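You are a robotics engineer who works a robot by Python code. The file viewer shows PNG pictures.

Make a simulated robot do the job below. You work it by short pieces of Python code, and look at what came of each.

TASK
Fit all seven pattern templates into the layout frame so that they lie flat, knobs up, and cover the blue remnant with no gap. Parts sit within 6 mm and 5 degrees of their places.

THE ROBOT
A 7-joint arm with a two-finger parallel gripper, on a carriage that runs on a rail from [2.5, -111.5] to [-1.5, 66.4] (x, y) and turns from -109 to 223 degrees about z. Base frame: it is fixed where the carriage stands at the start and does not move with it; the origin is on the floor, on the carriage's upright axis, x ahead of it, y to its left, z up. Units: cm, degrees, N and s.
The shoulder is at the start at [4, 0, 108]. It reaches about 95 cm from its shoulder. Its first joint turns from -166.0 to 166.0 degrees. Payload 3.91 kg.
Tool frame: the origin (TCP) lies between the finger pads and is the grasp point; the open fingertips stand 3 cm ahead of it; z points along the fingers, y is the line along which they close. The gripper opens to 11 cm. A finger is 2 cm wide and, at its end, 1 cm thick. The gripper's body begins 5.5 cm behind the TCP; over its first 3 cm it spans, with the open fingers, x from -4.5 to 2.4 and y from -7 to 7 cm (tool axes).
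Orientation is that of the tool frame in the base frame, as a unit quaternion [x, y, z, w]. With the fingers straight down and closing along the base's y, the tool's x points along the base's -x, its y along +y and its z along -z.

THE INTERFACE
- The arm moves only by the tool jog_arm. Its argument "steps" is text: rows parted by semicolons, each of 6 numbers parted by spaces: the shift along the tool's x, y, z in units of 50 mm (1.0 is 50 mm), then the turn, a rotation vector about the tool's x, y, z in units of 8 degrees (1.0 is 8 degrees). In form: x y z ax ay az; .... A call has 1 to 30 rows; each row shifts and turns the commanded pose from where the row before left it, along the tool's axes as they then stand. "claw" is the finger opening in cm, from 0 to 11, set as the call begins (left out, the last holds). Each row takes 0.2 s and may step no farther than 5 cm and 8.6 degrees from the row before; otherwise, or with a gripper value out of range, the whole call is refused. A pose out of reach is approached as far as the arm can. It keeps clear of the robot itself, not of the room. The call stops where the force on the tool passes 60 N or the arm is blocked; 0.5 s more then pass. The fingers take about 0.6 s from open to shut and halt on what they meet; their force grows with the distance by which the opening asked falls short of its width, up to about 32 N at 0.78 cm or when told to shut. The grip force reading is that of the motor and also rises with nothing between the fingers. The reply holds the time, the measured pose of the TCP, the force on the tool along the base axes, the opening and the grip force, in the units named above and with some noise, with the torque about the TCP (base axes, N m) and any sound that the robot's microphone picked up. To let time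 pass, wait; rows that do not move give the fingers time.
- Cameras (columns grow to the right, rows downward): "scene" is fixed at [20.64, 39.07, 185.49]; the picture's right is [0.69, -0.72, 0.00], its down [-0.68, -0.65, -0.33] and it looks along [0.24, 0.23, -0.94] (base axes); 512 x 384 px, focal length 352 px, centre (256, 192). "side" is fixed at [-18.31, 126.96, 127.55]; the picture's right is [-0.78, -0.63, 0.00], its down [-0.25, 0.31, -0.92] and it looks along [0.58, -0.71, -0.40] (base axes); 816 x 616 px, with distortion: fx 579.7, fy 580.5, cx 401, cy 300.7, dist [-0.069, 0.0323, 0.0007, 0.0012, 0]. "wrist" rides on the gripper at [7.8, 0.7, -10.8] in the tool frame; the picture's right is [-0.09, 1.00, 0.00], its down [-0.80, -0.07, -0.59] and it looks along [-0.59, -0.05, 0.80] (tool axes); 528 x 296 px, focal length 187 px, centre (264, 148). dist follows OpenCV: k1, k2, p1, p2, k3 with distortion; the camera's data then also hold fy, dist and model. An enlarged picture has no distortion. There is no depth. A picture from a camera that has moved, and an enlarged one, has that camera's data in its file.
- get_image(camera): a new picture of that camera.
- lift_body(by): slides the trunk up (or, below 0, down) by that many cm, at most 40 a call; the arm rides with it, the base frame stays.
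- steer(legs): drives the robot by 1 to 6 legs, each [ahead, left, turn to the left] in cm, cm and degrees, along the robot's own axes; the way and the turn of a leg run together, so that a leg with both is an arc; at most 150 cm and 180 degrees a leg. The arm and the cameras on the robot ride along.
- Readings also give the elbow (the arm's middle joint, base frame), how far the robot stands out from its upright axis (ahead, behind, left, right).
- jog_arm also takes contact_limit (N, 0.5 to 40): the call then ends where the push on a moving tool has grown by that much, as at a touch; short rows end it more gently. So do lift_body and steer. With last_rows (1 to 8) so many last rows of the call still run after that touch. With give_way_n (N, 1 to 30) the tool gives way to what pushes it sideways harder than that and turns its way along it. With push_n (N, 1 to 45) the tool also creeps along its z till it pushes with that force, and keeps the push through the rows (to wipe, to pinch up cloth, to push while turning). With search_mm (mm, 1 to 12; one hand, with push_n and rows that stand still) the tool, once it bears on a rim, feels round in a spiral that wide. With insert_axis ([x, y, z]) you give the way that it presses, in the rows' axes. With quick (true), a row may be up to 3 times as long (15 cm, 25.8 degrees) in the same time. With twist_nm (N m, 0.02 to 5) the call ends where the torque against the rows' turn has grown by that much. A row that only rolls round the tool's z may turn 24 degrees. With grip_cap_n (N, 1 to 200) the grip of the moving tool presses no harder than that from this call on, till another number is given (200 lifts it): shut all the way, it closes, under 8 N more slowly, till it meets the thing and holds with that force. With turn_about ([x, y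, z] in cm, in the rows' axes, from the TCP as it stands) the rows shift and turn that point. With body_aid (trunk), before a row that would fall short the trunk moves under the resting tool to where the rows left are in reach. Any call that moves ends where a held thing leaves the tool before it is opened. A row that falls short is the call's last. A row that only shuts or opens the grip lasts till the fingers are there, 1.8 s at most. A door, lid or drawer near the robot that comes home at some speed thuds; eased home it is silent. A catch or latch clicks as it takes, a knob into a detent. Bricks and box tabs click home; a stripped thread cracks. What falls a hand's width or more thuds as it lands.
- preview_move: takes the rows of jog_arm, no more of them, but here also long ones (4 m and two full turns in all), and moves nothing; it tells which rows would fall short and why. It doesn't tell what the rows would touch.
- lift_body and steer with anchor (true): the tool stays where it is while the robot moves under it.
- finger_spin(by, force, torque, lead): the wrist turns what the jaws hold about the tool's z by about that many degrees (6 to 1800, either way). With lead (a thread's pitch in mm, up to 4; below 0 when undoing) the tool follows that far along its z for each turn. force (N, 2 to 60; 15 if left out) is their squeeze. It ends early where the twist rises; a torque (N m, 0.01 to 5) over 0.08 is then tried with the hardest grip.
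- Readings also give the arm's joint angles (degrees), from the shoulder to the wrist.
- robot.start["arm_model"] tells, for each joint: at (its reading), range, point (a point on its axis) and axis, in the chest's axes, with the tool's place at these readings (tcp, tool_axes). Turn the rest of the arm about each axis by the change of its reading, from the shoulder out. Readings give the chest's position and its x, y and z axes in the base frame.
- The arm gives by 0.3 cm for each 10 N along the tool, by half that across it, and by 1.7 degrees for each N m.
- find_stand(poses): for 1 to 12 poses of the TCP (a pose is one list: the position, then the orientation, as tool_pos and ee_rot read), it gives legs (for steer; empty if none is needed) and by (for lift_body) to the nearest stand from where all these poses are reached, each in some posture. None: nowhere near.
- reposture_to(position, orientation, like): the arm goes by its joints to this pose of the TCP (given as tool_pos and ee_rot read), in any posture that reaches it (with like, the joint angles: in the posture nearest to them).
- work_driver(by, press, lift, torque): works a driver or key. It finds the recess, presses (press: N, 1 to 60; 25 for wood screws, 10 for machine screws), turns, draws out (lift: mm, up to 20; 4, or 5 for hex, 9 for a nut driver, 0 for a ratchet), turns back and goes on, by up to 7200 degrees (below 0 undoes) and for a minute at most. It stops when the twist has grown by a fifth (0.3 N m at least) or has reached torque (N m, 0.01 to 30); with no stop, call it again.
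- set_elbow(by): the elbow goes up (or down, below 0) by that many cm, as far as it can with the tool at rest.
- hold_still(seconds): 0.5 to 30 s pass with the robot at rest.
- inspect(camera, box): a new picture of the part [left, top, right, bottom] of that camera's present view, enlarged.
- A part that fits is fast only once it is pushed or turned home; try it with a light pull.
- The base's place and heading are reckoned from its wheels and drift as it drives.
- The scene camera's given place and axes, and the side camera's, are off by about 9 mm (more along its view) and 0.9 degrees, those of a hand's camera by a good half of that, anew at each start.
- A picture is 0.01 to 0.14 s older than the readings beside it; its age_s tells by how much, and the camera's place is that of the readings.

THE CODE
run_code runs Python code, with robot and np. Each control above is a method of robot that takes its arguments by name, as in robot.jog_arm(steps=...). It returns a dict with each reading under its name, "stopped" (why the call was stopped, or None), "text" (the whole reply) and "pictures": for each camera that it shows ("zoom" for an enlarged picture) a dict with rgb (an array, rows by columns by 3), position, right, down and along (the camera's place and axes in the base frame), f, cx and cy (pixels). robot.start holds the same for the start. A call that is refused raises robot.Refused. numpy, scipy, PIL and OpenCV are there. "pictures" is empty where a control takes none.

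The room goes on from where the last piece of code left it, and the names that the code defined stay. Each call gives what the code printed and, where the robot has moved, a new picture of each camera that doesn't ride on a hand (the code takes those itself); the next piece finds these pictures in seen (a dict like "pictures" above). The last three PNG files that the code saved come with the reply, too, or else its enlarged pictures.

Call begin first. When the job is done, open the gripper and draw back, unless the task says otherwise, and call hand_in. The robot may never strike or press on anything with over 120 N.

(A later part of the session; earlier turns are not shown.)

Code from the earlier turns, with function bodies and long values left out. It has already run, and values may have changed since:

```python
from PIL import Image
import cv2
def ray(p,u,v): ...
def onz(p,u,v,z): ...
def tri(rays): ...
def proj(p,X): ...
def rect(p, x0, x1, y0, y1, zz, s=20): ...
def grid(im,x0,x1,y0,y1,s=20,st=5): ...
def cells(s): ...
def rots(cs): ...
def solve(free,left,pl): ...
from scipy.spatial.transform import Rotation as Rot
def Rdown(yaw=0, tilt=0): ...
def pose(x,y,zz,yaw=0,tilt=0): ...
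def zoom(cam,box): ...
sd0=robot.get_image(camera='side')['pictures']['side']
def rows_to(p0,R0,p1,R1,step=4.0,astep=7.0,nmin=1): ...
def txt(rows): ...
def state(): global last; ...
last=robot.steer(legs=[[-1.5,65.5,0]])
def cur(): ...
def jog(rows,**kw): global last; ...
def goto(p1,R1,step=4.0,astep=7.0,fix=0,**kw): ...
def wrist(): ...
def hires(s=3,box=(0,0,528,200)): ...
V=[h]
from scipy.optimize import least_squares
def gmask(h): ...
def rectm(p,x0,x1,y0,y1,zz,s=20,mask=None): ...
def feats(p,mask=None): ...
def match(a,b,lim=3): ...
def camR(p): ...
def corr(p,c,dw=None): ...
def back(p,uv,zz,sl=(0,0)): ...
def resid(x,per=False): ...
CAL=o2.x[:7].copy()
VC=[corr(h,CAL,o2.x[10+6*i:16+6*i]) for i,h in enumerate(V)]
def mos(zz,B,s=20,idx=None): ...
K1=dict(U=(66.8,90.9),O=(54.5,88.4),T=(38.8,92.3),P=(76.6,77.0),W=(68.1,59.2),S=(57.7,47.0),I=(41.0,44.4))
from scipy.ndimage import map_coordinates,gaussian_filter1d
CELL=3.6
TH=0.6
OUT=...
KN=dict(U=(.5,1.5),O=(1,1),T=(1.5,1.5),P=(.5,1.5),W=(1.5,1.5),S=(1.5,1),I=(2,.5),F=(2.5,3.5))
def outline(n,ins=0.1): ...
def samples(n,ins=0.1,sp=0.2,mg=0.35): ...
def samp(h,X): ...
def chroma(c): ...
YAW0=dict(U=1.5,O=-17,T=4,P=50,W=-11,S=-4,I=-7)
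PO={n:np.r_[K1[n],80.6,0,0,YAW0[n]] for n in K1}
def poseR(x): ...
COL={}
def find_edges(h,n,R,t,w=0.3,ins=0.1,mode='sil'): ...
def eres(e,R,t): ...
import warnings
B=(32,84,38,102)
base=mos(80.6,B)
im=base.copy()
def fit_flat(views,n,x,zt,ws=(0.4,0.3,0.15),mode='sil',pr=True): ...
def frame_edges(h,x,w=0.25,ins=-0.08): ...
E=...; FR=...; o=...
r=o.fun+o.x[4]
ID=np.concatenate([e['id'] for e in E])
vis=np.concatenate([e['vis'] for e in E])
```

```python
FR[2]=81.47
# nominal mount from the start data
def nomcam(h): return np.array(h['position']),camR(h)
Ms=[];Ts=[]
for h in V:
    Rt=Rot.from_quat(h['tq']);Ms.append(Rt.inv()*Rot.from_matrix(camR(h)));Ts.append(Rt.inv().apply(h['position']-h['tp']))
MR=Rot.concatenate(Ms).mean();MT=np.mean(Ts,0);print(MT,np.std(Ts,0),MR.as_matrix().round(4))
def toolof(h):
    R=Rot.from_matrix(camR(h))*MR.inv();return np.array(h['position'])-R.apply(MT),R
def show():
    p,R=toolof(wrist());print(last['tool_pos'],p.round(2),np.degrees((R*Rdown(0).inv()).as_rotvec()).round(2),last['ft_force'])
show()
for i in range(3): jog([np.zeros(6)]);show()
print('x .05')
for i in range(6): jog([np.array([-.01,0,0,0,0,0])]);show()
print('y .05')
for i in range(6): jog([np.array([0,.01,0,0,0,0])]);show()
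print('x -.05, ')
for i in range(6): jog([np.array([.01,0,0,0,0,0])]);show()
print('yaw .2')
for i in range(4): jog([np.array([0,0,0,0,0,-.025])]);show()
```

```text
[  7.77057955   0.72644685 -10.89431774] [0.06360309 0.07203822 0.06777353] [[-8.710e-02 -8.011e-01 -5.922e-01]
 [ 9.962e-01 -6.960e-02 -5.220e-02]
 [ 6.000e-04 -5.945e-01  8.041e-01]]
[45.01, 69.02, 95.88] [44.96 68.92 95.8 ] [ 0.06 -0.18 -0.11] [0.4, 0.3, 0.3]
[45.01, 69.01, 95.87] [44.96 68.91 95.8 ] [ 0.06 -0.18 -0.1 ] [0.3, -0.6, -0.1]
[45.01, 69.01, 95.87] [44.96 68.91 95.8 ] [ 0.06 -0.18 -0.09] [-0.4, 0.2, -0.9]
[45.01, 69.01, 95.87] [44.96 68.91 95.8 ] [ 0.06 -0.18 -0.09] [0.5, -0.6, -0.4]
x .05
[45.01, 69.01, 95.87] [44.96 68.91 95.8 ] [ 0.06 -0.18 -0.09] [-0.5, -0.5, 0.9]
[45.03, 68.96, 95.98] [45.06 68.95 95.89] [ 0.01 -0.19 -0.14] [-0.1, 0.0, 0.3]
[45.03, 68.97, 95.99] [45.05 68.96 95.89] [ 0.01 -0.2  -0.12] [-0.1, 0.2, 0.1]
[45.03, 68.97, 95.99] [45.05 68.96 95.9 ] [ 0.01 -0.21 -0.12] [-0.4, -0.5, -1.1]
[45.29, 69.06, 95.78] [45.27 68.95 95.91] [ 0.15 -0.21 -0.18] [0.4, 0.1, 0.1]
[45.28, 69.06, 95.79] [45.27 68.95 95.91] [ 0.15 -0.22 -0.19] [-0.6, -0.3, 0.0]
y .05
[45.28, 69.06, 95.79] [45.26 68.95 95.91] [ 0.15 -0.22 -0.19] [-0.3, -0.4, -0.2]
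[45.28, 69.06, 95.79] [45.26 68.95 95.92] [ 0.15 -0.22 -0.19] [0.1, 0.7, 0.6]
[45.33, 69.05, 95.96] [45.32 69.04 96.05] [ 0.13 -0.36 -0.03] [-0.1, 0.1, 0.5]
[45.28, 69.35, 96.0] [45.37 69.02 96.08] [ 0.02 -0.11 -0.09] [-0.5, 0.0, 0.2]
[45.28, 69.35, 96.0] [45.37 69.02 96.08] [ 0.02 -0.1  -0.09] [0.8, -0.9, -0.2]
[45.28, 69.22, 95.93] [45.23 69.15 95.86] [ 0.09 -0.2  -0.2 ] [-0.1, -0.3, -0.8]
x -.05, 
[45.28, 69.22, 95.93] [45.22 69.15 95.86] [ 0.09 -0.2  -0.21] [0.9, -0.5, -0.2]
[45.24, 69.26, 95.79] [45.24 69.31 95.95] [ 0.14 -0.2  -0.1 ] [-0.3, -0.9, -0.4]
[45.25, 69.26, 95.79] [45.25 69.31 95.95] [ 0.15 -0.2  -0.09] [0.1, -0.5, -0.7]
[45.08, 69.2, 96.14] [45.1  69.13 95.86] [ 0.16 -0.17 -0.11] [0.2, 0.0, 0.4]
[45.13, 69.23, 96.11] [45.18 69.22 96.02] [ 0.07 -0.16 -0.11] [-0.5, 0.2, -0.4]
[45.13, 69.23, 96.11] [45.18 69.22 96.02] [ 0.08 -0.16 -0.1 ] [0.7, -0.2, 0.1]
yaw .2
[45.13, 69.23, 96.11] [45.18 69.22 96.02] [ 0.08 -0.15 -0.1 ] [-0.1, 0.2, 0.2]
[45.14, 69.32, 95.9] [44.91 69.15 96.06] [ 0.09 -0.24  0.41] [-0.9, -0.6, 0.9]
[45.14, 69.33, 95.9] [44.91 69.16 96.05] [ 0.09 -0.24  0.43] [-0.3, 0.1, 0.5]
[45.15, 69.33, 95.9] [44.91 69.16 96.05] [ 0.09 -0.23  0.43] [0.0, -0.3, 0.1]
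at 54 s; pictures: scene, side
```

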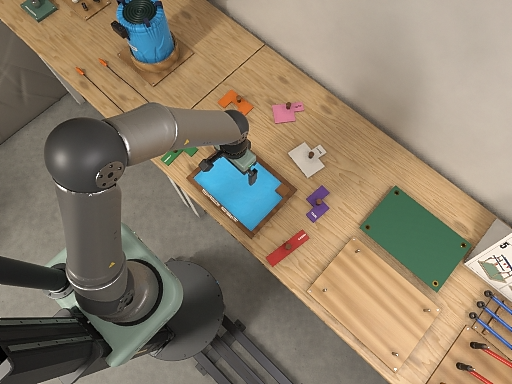

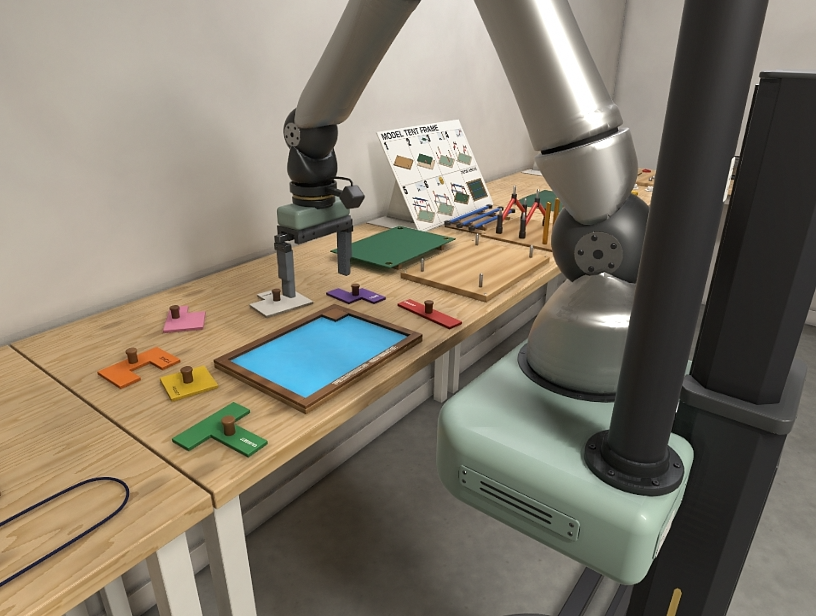

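```python
OUT['G']=[(0,0),(0,7),(5,7),(5,0)];KN['G']=(2.5,3.5)
def outer_edges(h,x,w=0.25,ins=-1.58):
    R=poseR(x);Q,N,ID=samples('G',ins,sp=0.4);X=R.apply(Q)+x[:3];Nw=R.apply(N)
    vis=((h['position']-X)*Nw).sum(1)>-0.5
    ts=np.arange(-w-0.1,w+0.1001,0.01)
    c=samp(h,X[:,None]+ts[None,:,None]*Nw[:,None]);ok=~np.isnan(c).any((1,2))&~vis;c=np.nan_to_num(c)
    o_=c[:,:8].mean(1);ok&=(o_[:,0]>1.2*o_[:,1])&(o_[:,1]>1.05*o_[:,2])&(o_[:,0]<165)&(o_[:,0]>55)&(o_[:,0]<2.0*o_[:,1])
    o2_=c[:,-8:].mean(1);ok&=(o2_[:,0]>1.1*o2_[:,1])&(o2_[:,1]>1.1*o2_[:,2])&(o2_[:,1]>1.15*o_[:,1])
    g=gaussian_filter1d(c,2,axis=1,order=1)[:,10:-10,1];k=g.argmax(1);ok&=(k>0)&(k<g.shape[1]-1)&(g.max(1)>1.0)
    tt=ts[10:-10][k]
    return dict(Q=Q[ok],N=N[ok],uv=proj(h,X+tt[:,None]*Nw)[ok],vis=vis[ok],id=ID[ok],h=h)
FR[2]=81.48
E=[outer_edges(h,FR) for h in VC];r=np.concatenate([eres(e,poseR(FR),FR[:3]) for e in E]);ID=np.concatenate([e['id'] for e in E])
print([(int(i),int((ID==i).sum()),round(float(np.median(r[ID==i])),3)) for i in np.unique(ID)])
Z6=np.zeros(7)
def locate(h,extra=(),pr=False,ws=(0.35,0.15)):
    # h: mount-corrected view; returns view with pose refined on the frame
    d=np.zeros(6);hh=h
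    for w in ws:
        E=[(frame_edges(hh,FR,w,-0.07),FR),(outer_edges(hh,FR,w,-1.57),FR)]+[(find_edges(hh,n,poseR(x),x[:3],min(w,.15),mode=m),x) for n,x,m in extra]
        def f(d):
            g=corr(h,Z6,d)
            return np.concatenate([eres(dict(e,h=g),poseR(x),x[:3]) for e,x in E]+[d/np.array([.07]*3+[.07]*3)*0.02])
        o=least_squares(f,d,loss='soft_l1',f_scale=0.02);d=o.x;hh=corr(h,Z6,d)
    if pr:print('loc',d.round(2),[np.bincount(e['id']).tolist() for e,x in E],np.median(abs(o.fun)).round(3))
    return hh
def view(s=3,box=(0,0,528,200),mask=None):
    h=corr(hires(s,box),CAL);h['fl']=h['rgb'].astype(np.float32)
    if mask is not None:h['mask']=mask(h)
    return h
def toolc(h):
    R=camR(h)@Rot.from_rotvec(np.radians(CAL[3:6])).as_matrix().T;pos=h['position']-R@CAL[:3]
    Rt=Rot.from_matrix(R)*MR.inv();return pos-Rt.apply(MT),Rt
def show2():
    h=locate(view(mask=gmask));p,R=toolc(h);print(last['tool_pos'],p.round(3),np.degrees((R*Rdown(0).inv()).as_rotvec()).round(2))
show2();show2()
for nm,row in [('x',[-.01,0,0,0,0,0]),('y',[0,-.01,0,0,0,0])]:
    print(nm)
    for i in range(5): jog([np.array(row)]);show2()
print('z down 0.5')
for i in range(4): jog([np.array([0,0,.1,0,0,0])]);show2()
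```

```text
[(0, 680, 0.02), (1, 280, -0.01), (2, 229, -0.02), (3, 256, 0.01)]
[45.15, 69.33, 95.9] [45.085 69.199 95.985] [ 0.05 -0.06  0.39]
[45.15, 69.33, 95.9] [45.094 69.202 95.984] [ 0.05 -0.04  0.39]
x
[45.04, 69.23, 95.96] [45.168 69.274 95.975] [ 0.05 -0.03  0.89]
[45.14, 69.22, 95.92] [45.235 69.209 95.851] [0.   0.02 0.88]
[45.14, 69.22, 95.93] [45.24  69.203 95.864] [ 0.04 -0.03  0.88]
[45.19, 69.1, 95.87] [45.3   69.129 95.874] [ 0.05 -0.06  0.9 ]
[45.25, 69.2, 95.8] [45.376 69.194 95.872] [ 0.05 -0.05  0.88]
y
[45.14, 69.08, 95.91] [45.29  69.132 95.873] [ 0.05 -0.04  0.89]
[45.15, 69.07, 95.91] [45.29  69.127 95.875] [ 0.05 -0.06  0.88]
[45.28, 69.07, 96.02] [45.369 69.062 95.875] [ 0.05 -0.05  0.9 ]
[45.22, 69.05, 95.98] [45.287 68.998 95.869] [ 0.04 -0.04  0.89]
[45.42, 68.86, 96.09] [45.357 68.904 95.975] [ 0.08 -0.09  0.9 ]
z down 0.5
[45.17, 69.04, 95.53] [45.299 68.968 95.451] [ 0.03 -0.01  0.87]
[45.24, 68.96, 94.92] [45.306 68.988 94.969] [ 0.03 -0.08  0.87]
[45.29, 68.96, 94.38] [45.312 68.962 94.42 ] [0.07 0.   0.89]
[45.35, 68.91, 93.96] [45.333 68.98  93.912] [ 0.01 -0.07  0.85]
at 60 s; pictures: scene, side, 440_zoom.png, 441_zoom.png, 442_zoom.png
```

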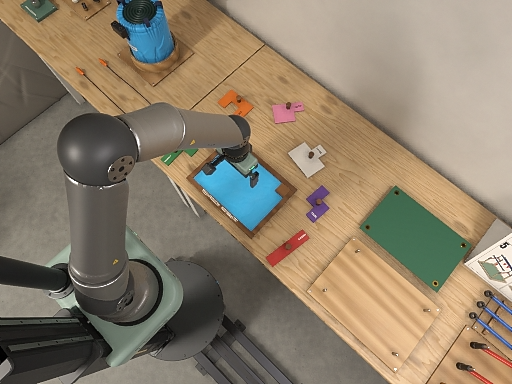

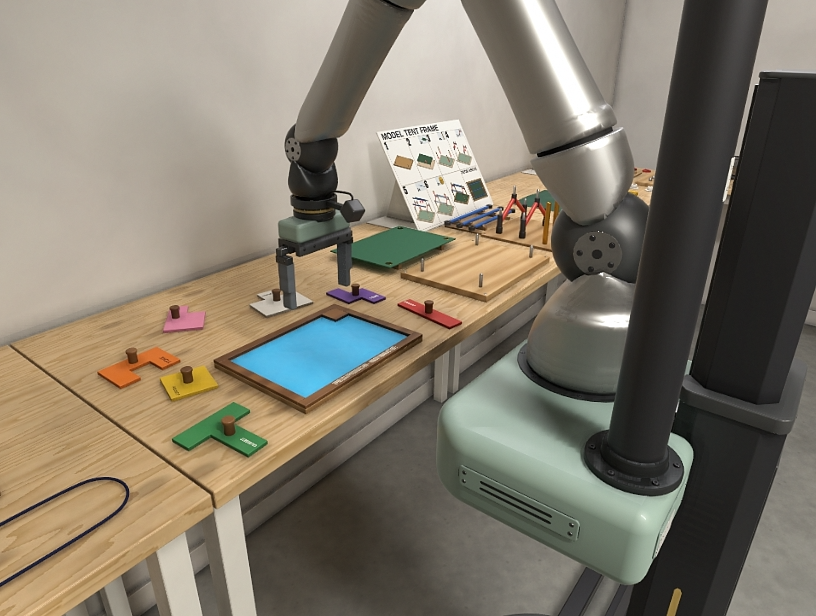

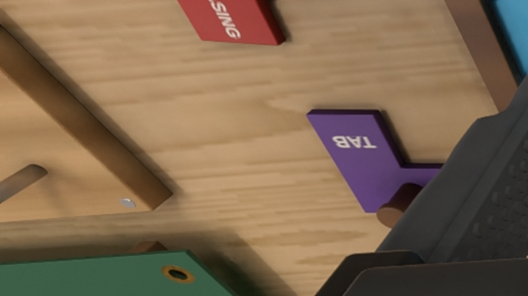

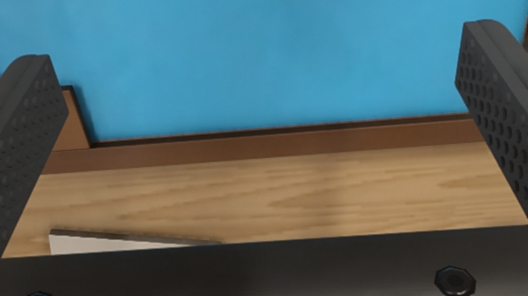

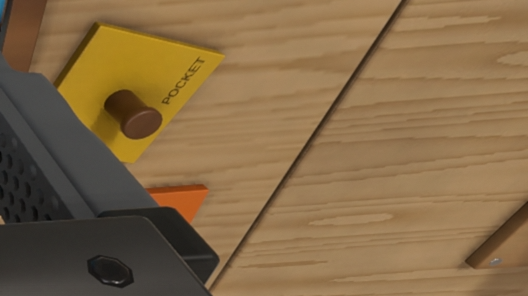

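```python
CMD=[np.array([45.31,68.97,93.93]),Rot.from_rotvec(np.radians([0.04,-0.04,0.87]))*Rdown(0)]
def move(p1,R1=None,step=4.0,astep=7.0,tail=0,**kw):
    p1=np.array(p1,float);R1=CMD[1] if R1 is None else R1
    rows=rows_to(CMD[0],CMD[1],p1,R1,step,astep)+[np.zeros(6)]*tail
    jog(rows,**kw)
    if last['stopped']: CMD[0],CMD[1]=cur()
    else: CMD[0],CMD[1]=p1,R1
    p,R=cur();return 'err %s %s F %s grip %s %s'%((p-p1).round(2),np.degrees((R*R1.inv()).as_rotvec()).round(1),last.get('mean force',last['ft_force']),last['gripper_width'],last['finger_force'])
def claw(c,n=4,**kw):
    jog([np.zeros(6)]*n,claw=c,**kw);return last['gripper_width'],last['finger_force'],last.get('mean force'),last['moment']
def draw(h,items,name=None,sc=1):
    im=h['rgb'].copy()
    for n,x,ins in items:
        P,_=outline(n,ins);X=poseR(x).apply(np.c_[P,np.zeros(len(P))])+x[:3]
        cv2.polylines(im,[np.round(proj(h,X)*16).astype(np.int32)],True,(255,255,0) if n in 'FG' else (0,255,255),1,cv2.LINE_AA,4)
    if name:Image.fromarray(im).save(name)
    return im
n='S';x=PO[n]
print(move([x[0],x[1],92],Rdown(0),claw=4.5))
print(move([x[0],x[1],87],step=2,tail=1))
h=view();x2=fit_flat([h],n,x,80.6);print(toolc(h)[0])
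draw(h,[(n,x2,.1)],'a.png')
```

```text
err [-0.23 -0.21 -0.2 ] [0.3 0.  0.1] F [0.7, -0.3, 0.7] grip 4.53 0.1
err [-0.24 -0.14 -0.12] [0.2 0.  0.1] F [0.3, -0.6, 0.6] grip 4.53 0.0
S [57.966 46.451 80.6    0.     0.    -7.271] 8 0.032 [(2, 2, 0.0), (3, 6, -0.0)]
[57.70076829 47.0335164  86.90486058]
at 63 s; pictures: scene, side, a.png
```

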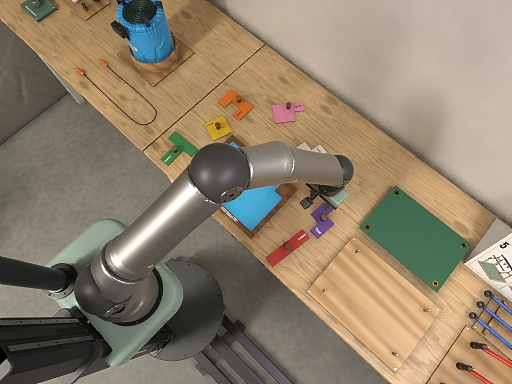

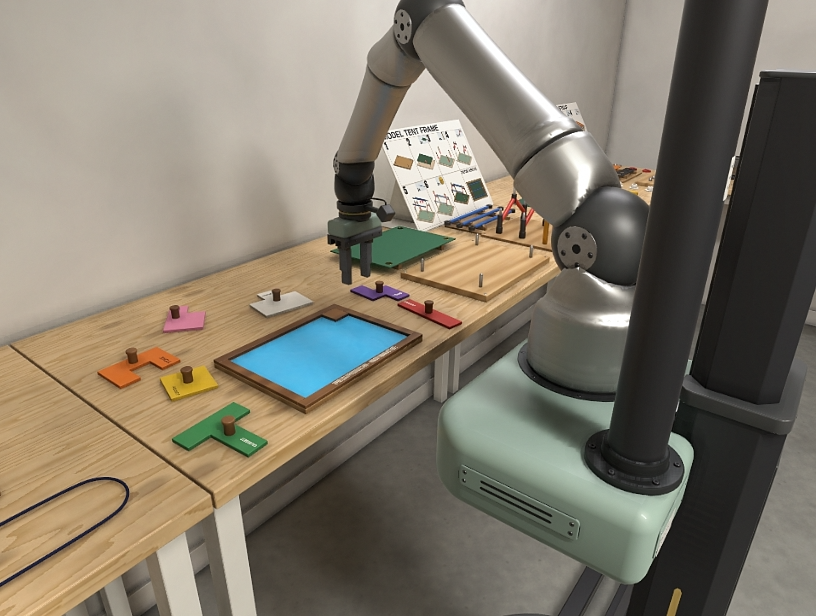

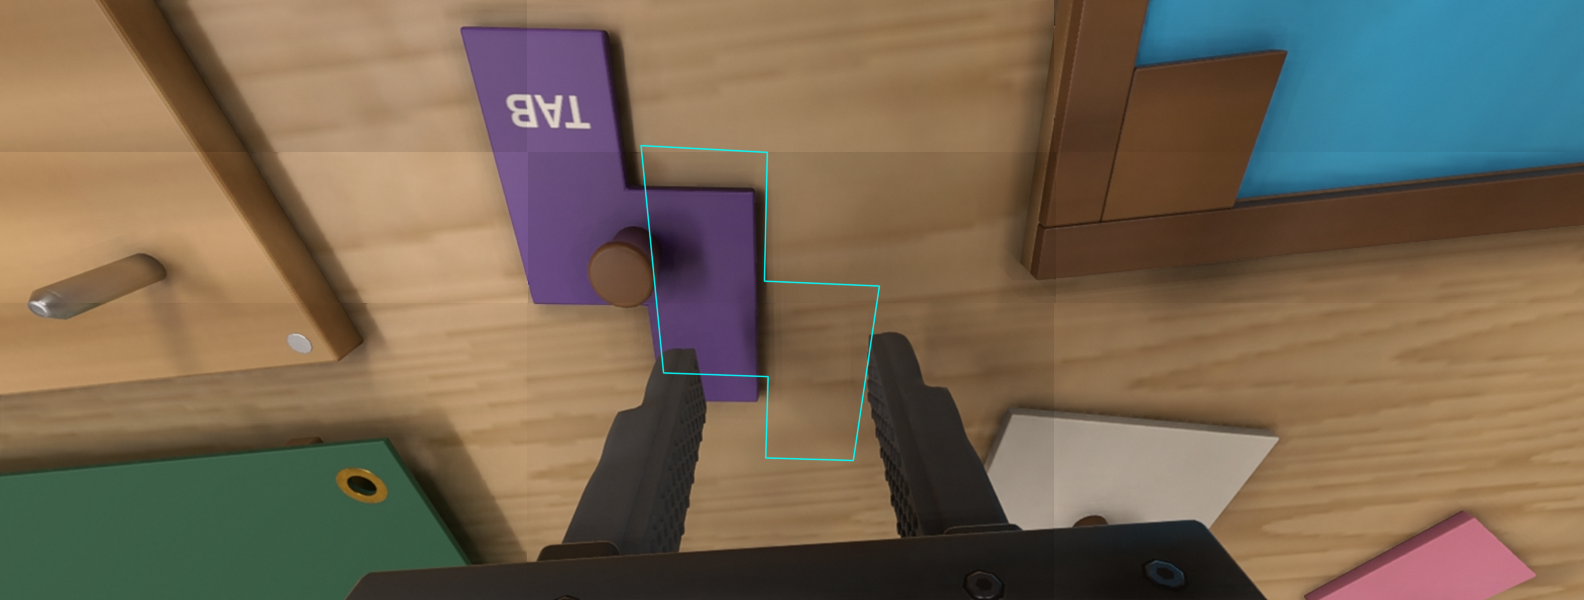

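```python
c=[back(h,uv,80.6)[0] for uv in [(461,28),(606,32),(752,190),(533,303)]];print(np.round(c,2))
# corner (3,2) is first point
P,_=outline('S');yaw=np.degrees(np.arctan2(*(c[3]-c[0])[[1,0]]));print(yaw)
x=np.r_[c[0][:2]-Rot.from_euler('z',yaw,degrees=True).apply(np.r_[P[4],0])[:2],80.6,0,0,yaw]
x2=fit_flat([h],'S',x,80.6)
print(robot.hold_still(seconds=2)['text'])
h=view();x3=fit_flat([h],'S',x2,80.6)
draw(h,[('S',x3,.1),('F',FR,-.07),('W',PO['W'],.1),('P',PO['P'],.1)],'a.png')
sd=robot.get_image(camera='side')['pictures']['side']
Image.fromarray(cv2.resize(np.vstack([sd0['rgb'][220:480,60:620],sd['rgb'][220:480,60:620]]),None,fx=2,fy=2)).save('b.png')
```

```text
[[49.44 39.94 80.6 ]
 [49.78 43.4  80.6 ]
 [53.63 46.51 80.6 ]
 [56.39 39.22 80.6 ]]
-5.960771157129331
S [55.067 42.879 80.6    0.     0.    -5.543] 132 0.028 [(0, 8, 0.0), (1, 7, 0.04), (2, 9, -0.0), (3, 32, 0.03), (4, 14, 0.05), (5, 15, 0.01), (6, 15, -0.03), (7, 32, 0.02)]
time_s: 65.2
tool_pos: [57.55, 46.93, 86.91]
ee_rot: [-0.001, 1.0, 0.002, 0.0]
ft_force: [0.5, -0.4, -0.2]
mean force: [-0.05, 0.02, -0.2]
moment: [-0.01, -0.02, -0.01]
gripper_width: 4.53
finger_force: 0.1
joint angles: [12.2, 47.6, -9.1, 89.5, 10.0, 43.7, -25.4]
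elbow: [32.3, 57.96, 130.77]
trunk travel left (down, up): [-52.5, 6.5]
robot x, y, heading: [-1.22, 64.89, 0.3]
stands out: [64.7, 20.9, 27.9, 197.6]
chest position: [-1.39, 64.88, 108.05]
chest axes: [[1.0, 0.0063, 0.0], [-0.0063, 1.0, 0.0], [0.0, 0.0, 1.0]]
S [55.065 42.87  80.6    0.     0.    -5.517] 132 0.021 [(0, 8, -0.0), (1, 7, 0.04), (2, 9, 0.0), (3, 32, 0.02), (4, 14, 0.05), (5, 15, 0.01), (6, 15, -0.03), (7, 32, 0.02)]
at 65 s; pictures: scene, side, a.png, b.png
```

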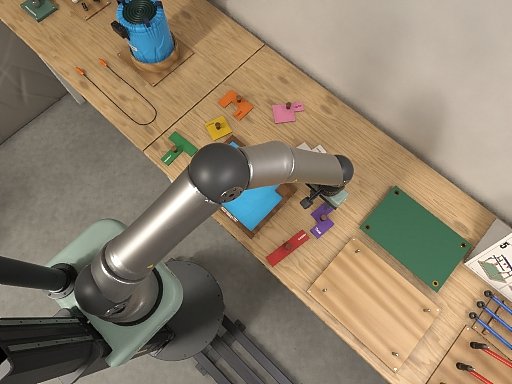

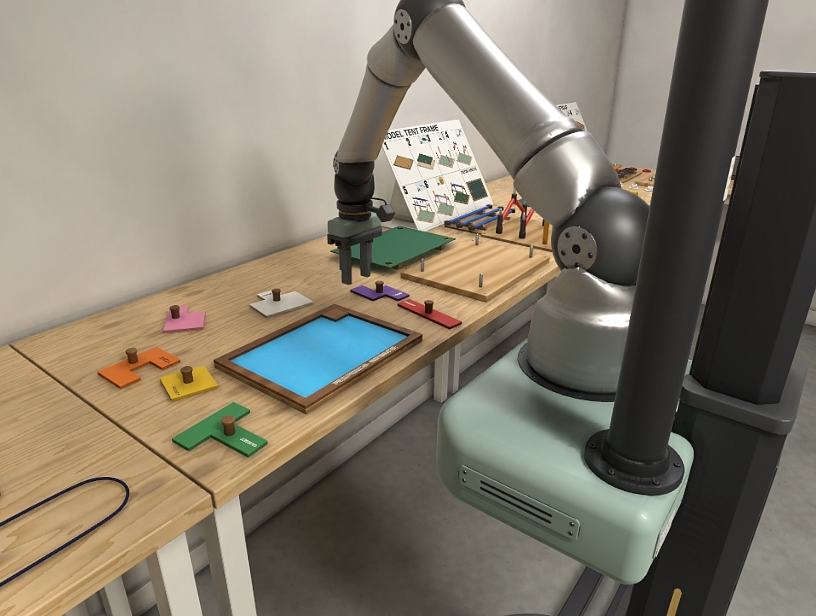

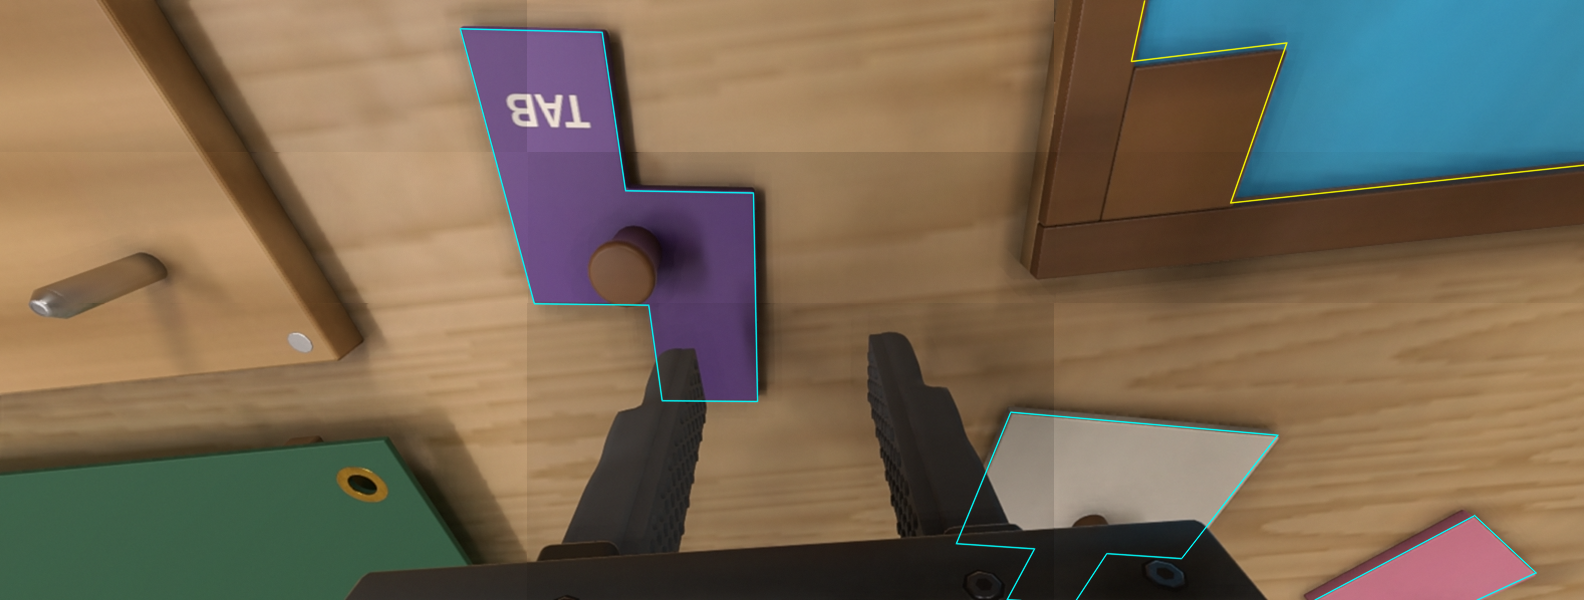

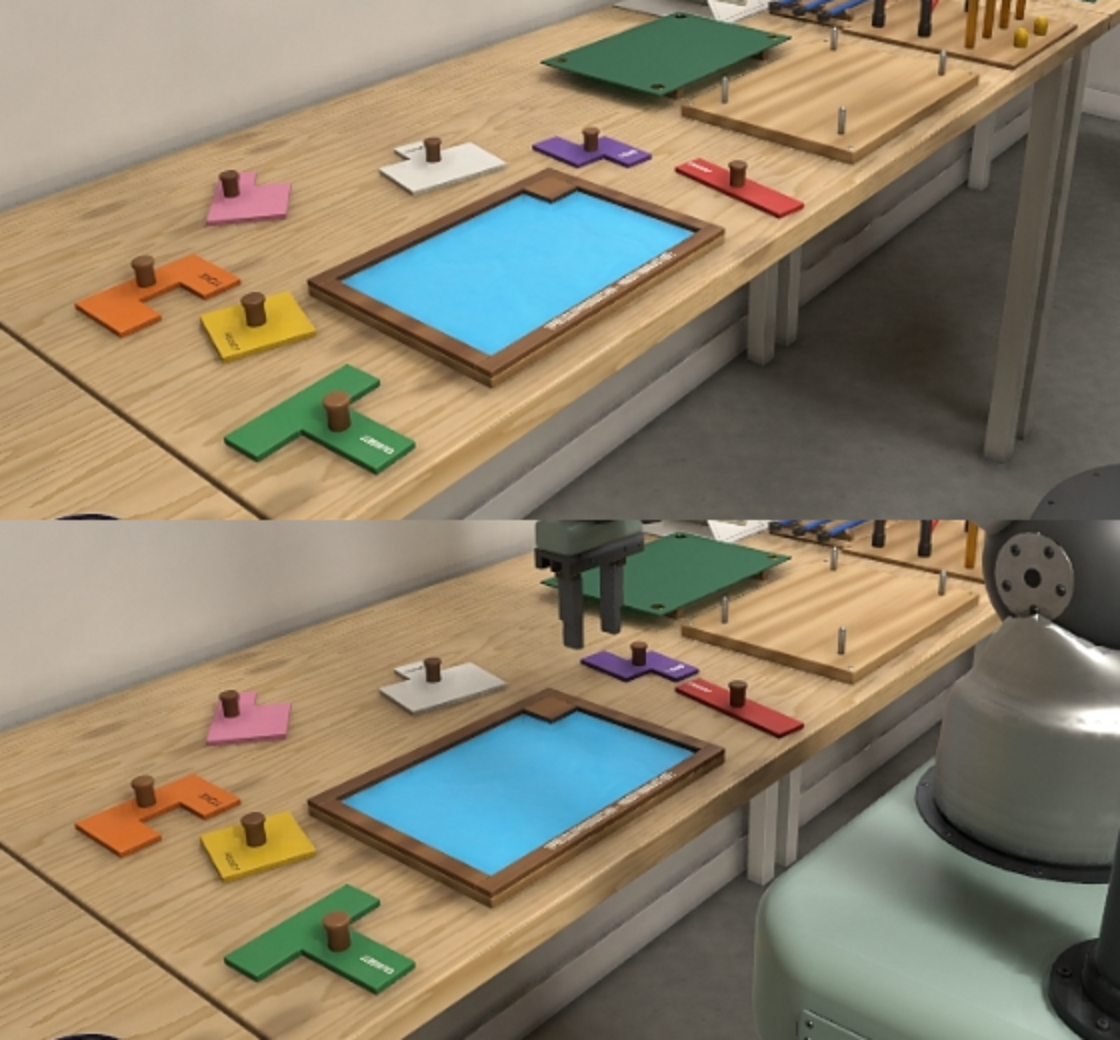

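```python
PO['S']=x3;n='S'
print(move([x3[0],x3[1],87],step=2,tail=1))
h=view();x4=fit_flat([h],n,x3,80.6);tp=toolc(h)[0];print(tp,x4[:2]-tp[:2])
im1=draw(h,[(n,x4,.1)])
if np.linalg.norm(x4[:2]-x3[:2])<0.3:
    d=x4[:2]-tp[:2]
    print(move([CMD[0][0]+d[0],CMD[0][1]+d[1],84.1],step=1,tail=1,contact_limit=6))
    h=view();x5=fit_flat([h],n,x4,80.6);tp=toolc(h)[0];print(tp,x5[:2]-tp[:2])
    Image.fromarray(np.vstack([im1,draw(h,[(n,x5,.1)])])).save('a.png')
    u,v=proj(sd0,np.r_[x4[:2],83])[0];Image.fromarray(zoom('side',[u-72,v-54,u+72,v+54])['rgb']).save('b.png')
```

```text
err [-0.01 -0.1  -0.14] [0.2 0.  0.1] F [0.1, -0.8, -0.2] grip 4.53 0.1
S [55.048 42.893 80.6    0.     0.    -5.746] 128 0.013 [(0, 14, -0.04), (1, 13, 0.01), (2, 10, -0.01), (3, 31, 0.01), (4, 14, -0.02), (5, 15, 0.06), (6, 15, -0.01), (7, 16, 0.0)]
[55.2247237  42.96064797 86.82560039] [-0.17717652 -0.06721122]
err [-0.17 -0.08 -0.11] [0.2 0.  0.1] F [0.2, -0.3, 0.7] grip 4.53 0.1
S [54.918 42.611 80.6    0.     0.    -5.556] 106 0.011 [(0, 14, 0.01), (1, 11, -0.0), (2, 7, 0.0), (3, 22, 0.01), (4, 14, -0.01), (5, 15, 0.02), (6, 15, 0.01), (7, 8, 0.0)]
[54.72544917 42.60438002 84.08938006] [0.19224397 0.00635892]
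at 68 s; pictures: scene, side, a.png, b.png
```

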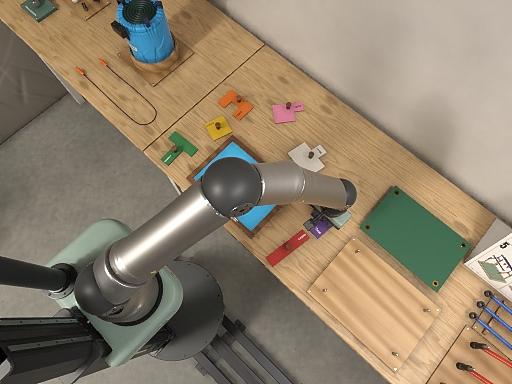

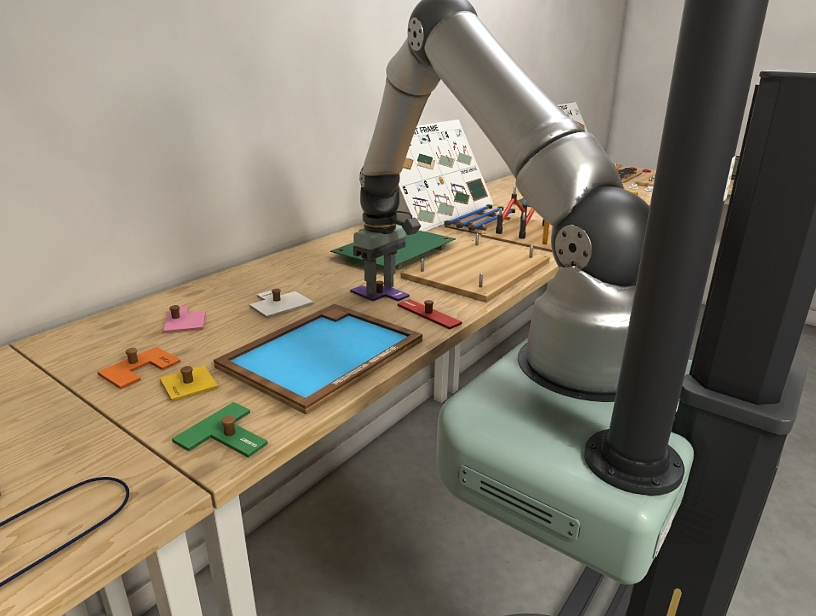

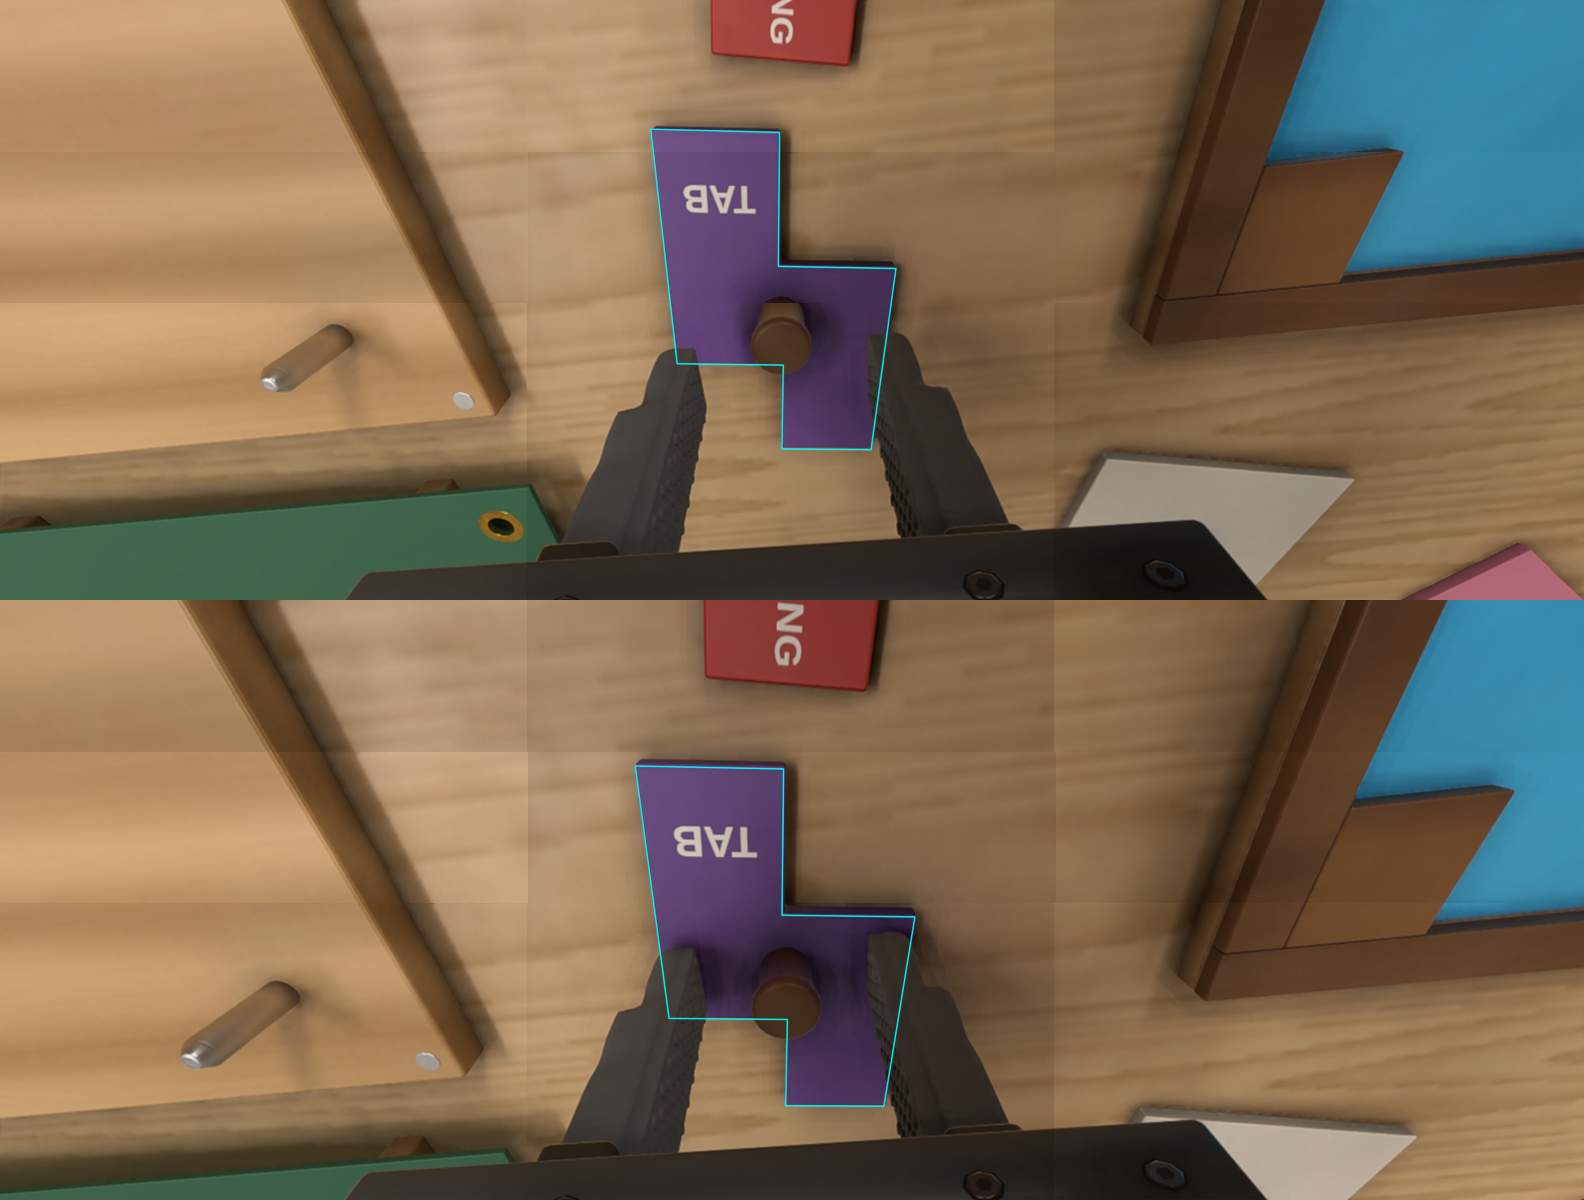

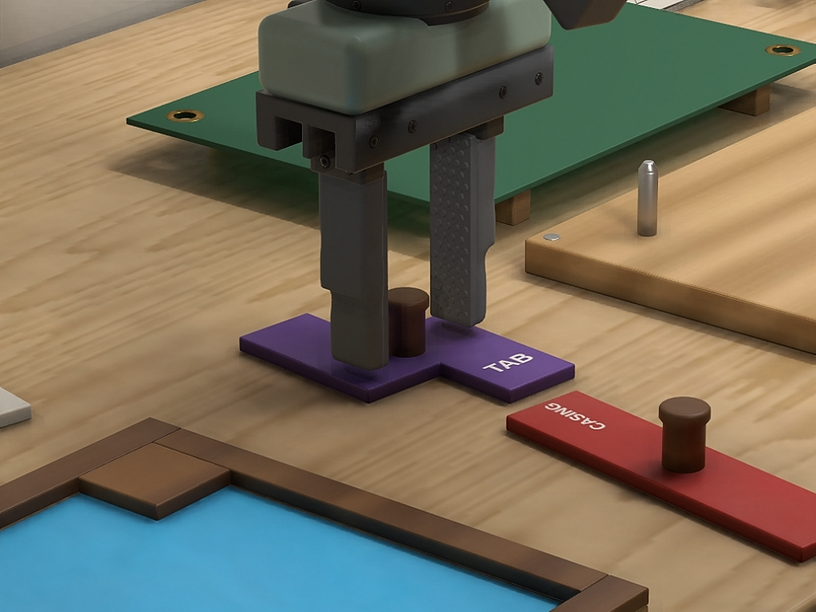

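```python
print(move(CMD[0]+[0.17,0,0],tail=1))
print(claw(2.4,3));print(claw(0,7,grip_cap_n=20))
def fmask(h):
    m=np.ones(h['rgb'].shape[:2],np.uint8)
    cv2.fillPoly(m,[np.array([(300,600),(350,560),(1045,515),(1215,510),(1285,600)],np.int32)],0)
    # fingers, from the tool's geometry
    p,R=toolc(h);g=h['grip']/2
    for sg in(-1,1):
        for (z0,z1,t) in[(0,3.1,1.15),(-5.5,0.9,1.75)]:
            pts=np.array([(a,sg*b,c) for a in(-1.15,1.15) for b in(g-0.1,g+t) for c in(z0,z1)])
            cv2.fillConvexPoly(m,cv2.convexHull(proj(h,R.apply(pts)+p).astype(np.int32)),0)
    return m
def fit6(h,n,x,ws=(0.4,0.2,0.12),tiltsig=1.0,zsig=0.1,pr=True):
    x=np.array(x,float);x00=x.copy()
    for w in ws:
        e=find_edges(h,n,poseR(x),x[:3],w)
        f=lambda y:np.concatenate([eres(e,poseR(y),y[:3]),(y-x00)/np.array([1,1,zsig,tiltsig,tiltsig,10])*0.05])
        o=least_squares(f,x,loss='soft_l1',f_scale=0.02);x=o.x
    r=o.fun[:-6];ID=e['id']
    if pr:print(n,x.round(2),len(r),np.median(abs(r)).round(3),[(int(i),int((ID==i).sum()),round(float(np.median(r[ID==i])),2)) for i in np.unique(ID)])
    return x
def totool(h,x):
    p,R=toolc(h);return R.inv().apply(x[:3]-p),R.inv()*poseR(x)
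def fromtool(h,G):
    p,R=toolc(h);return np.r_[p+R.apply(G[0]),(R*G[1]).as_euler('xyz',degrees=True)]
def gstr(G):return '%s %s'%(G[0].round(3),(Rdown(0)*G[1]).as_euler('xyz',degrees=True).round(2))
h=view(mask=fmask);x=fit6(h,n,x5,tiltsig=0.1);G=totool(h,x);print(gstr(G));im1=draw(h,[(n,x,.1)])
print(move(CMD[0]+[0,0,4],step=1,tail=2))
h=view(mask=fmask);x=fit6(h,n,fromtool(h,G));G=totool(h,x);print(gstr(G))
im2=draw(h,[(n,x,.1)]);im2[h['mask']==0]//=2
Image.fromarray(np.vstack([im1,im2])).save('a.png')
def sidez(X,w=72,name='b.png'):
    u,v=proj(sd0,np.array(X,float))[0];p=zoom('side',[u-w,v-w*.75,u+w,v+w*.75])
    if name:Image.fromarray(p['rgb']).save(name)
    return p
sidez(x[:3]);
```

```text
err [-0.15 -0.1   0.14] [0.2 0.  0.1] F [-0.5, 0.1, 0.3] grip 4.53 0.1
(2.41, 0.1, [-0.06, -0.29, -0.06], [0.01, -0.02, -0.02])
(1.66, 19.1, [-0.03, 0.22, 0.04], [-0.04, -0.02, -0.02])
S [ 5.498e+01  4.278e+01  8.067e+01 -1.000e-02  6.000e-02 -5.400e+00] 97 0.012 [(0, 4, -0.03), (1, 11, 0.01), (3, 28, 0.0), (4, 14, -0.01), (5, 15, 0.01), (6, 15, -0.0), (7, 10, 0.04)]
[-3.200e-02 -3.000e-03  3.446e+00] [-0.12  0.07 -5.65]
err [-0.05  0.03 -0.03] [0.2 0.  0.1] F [-0.28, 0.16, -0.41] grip 1.66 19.2
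S [55.01 42.72 84.58  0.32  0.37 -5.53] 98 0.008 [(0, 4, 0.0), (1, 11, 0.01), (3, 28, -0.0), (4, 14, -0.01), (5, 15, -0.0), (6, 15, 0.01), (7, 11, 0.01)]
[1.300e-02 3.000e-03 3.428e+00] [ 0.1   0.22 -5.63]
at 73 s; pictures: scene, side, a.png, b.png
```

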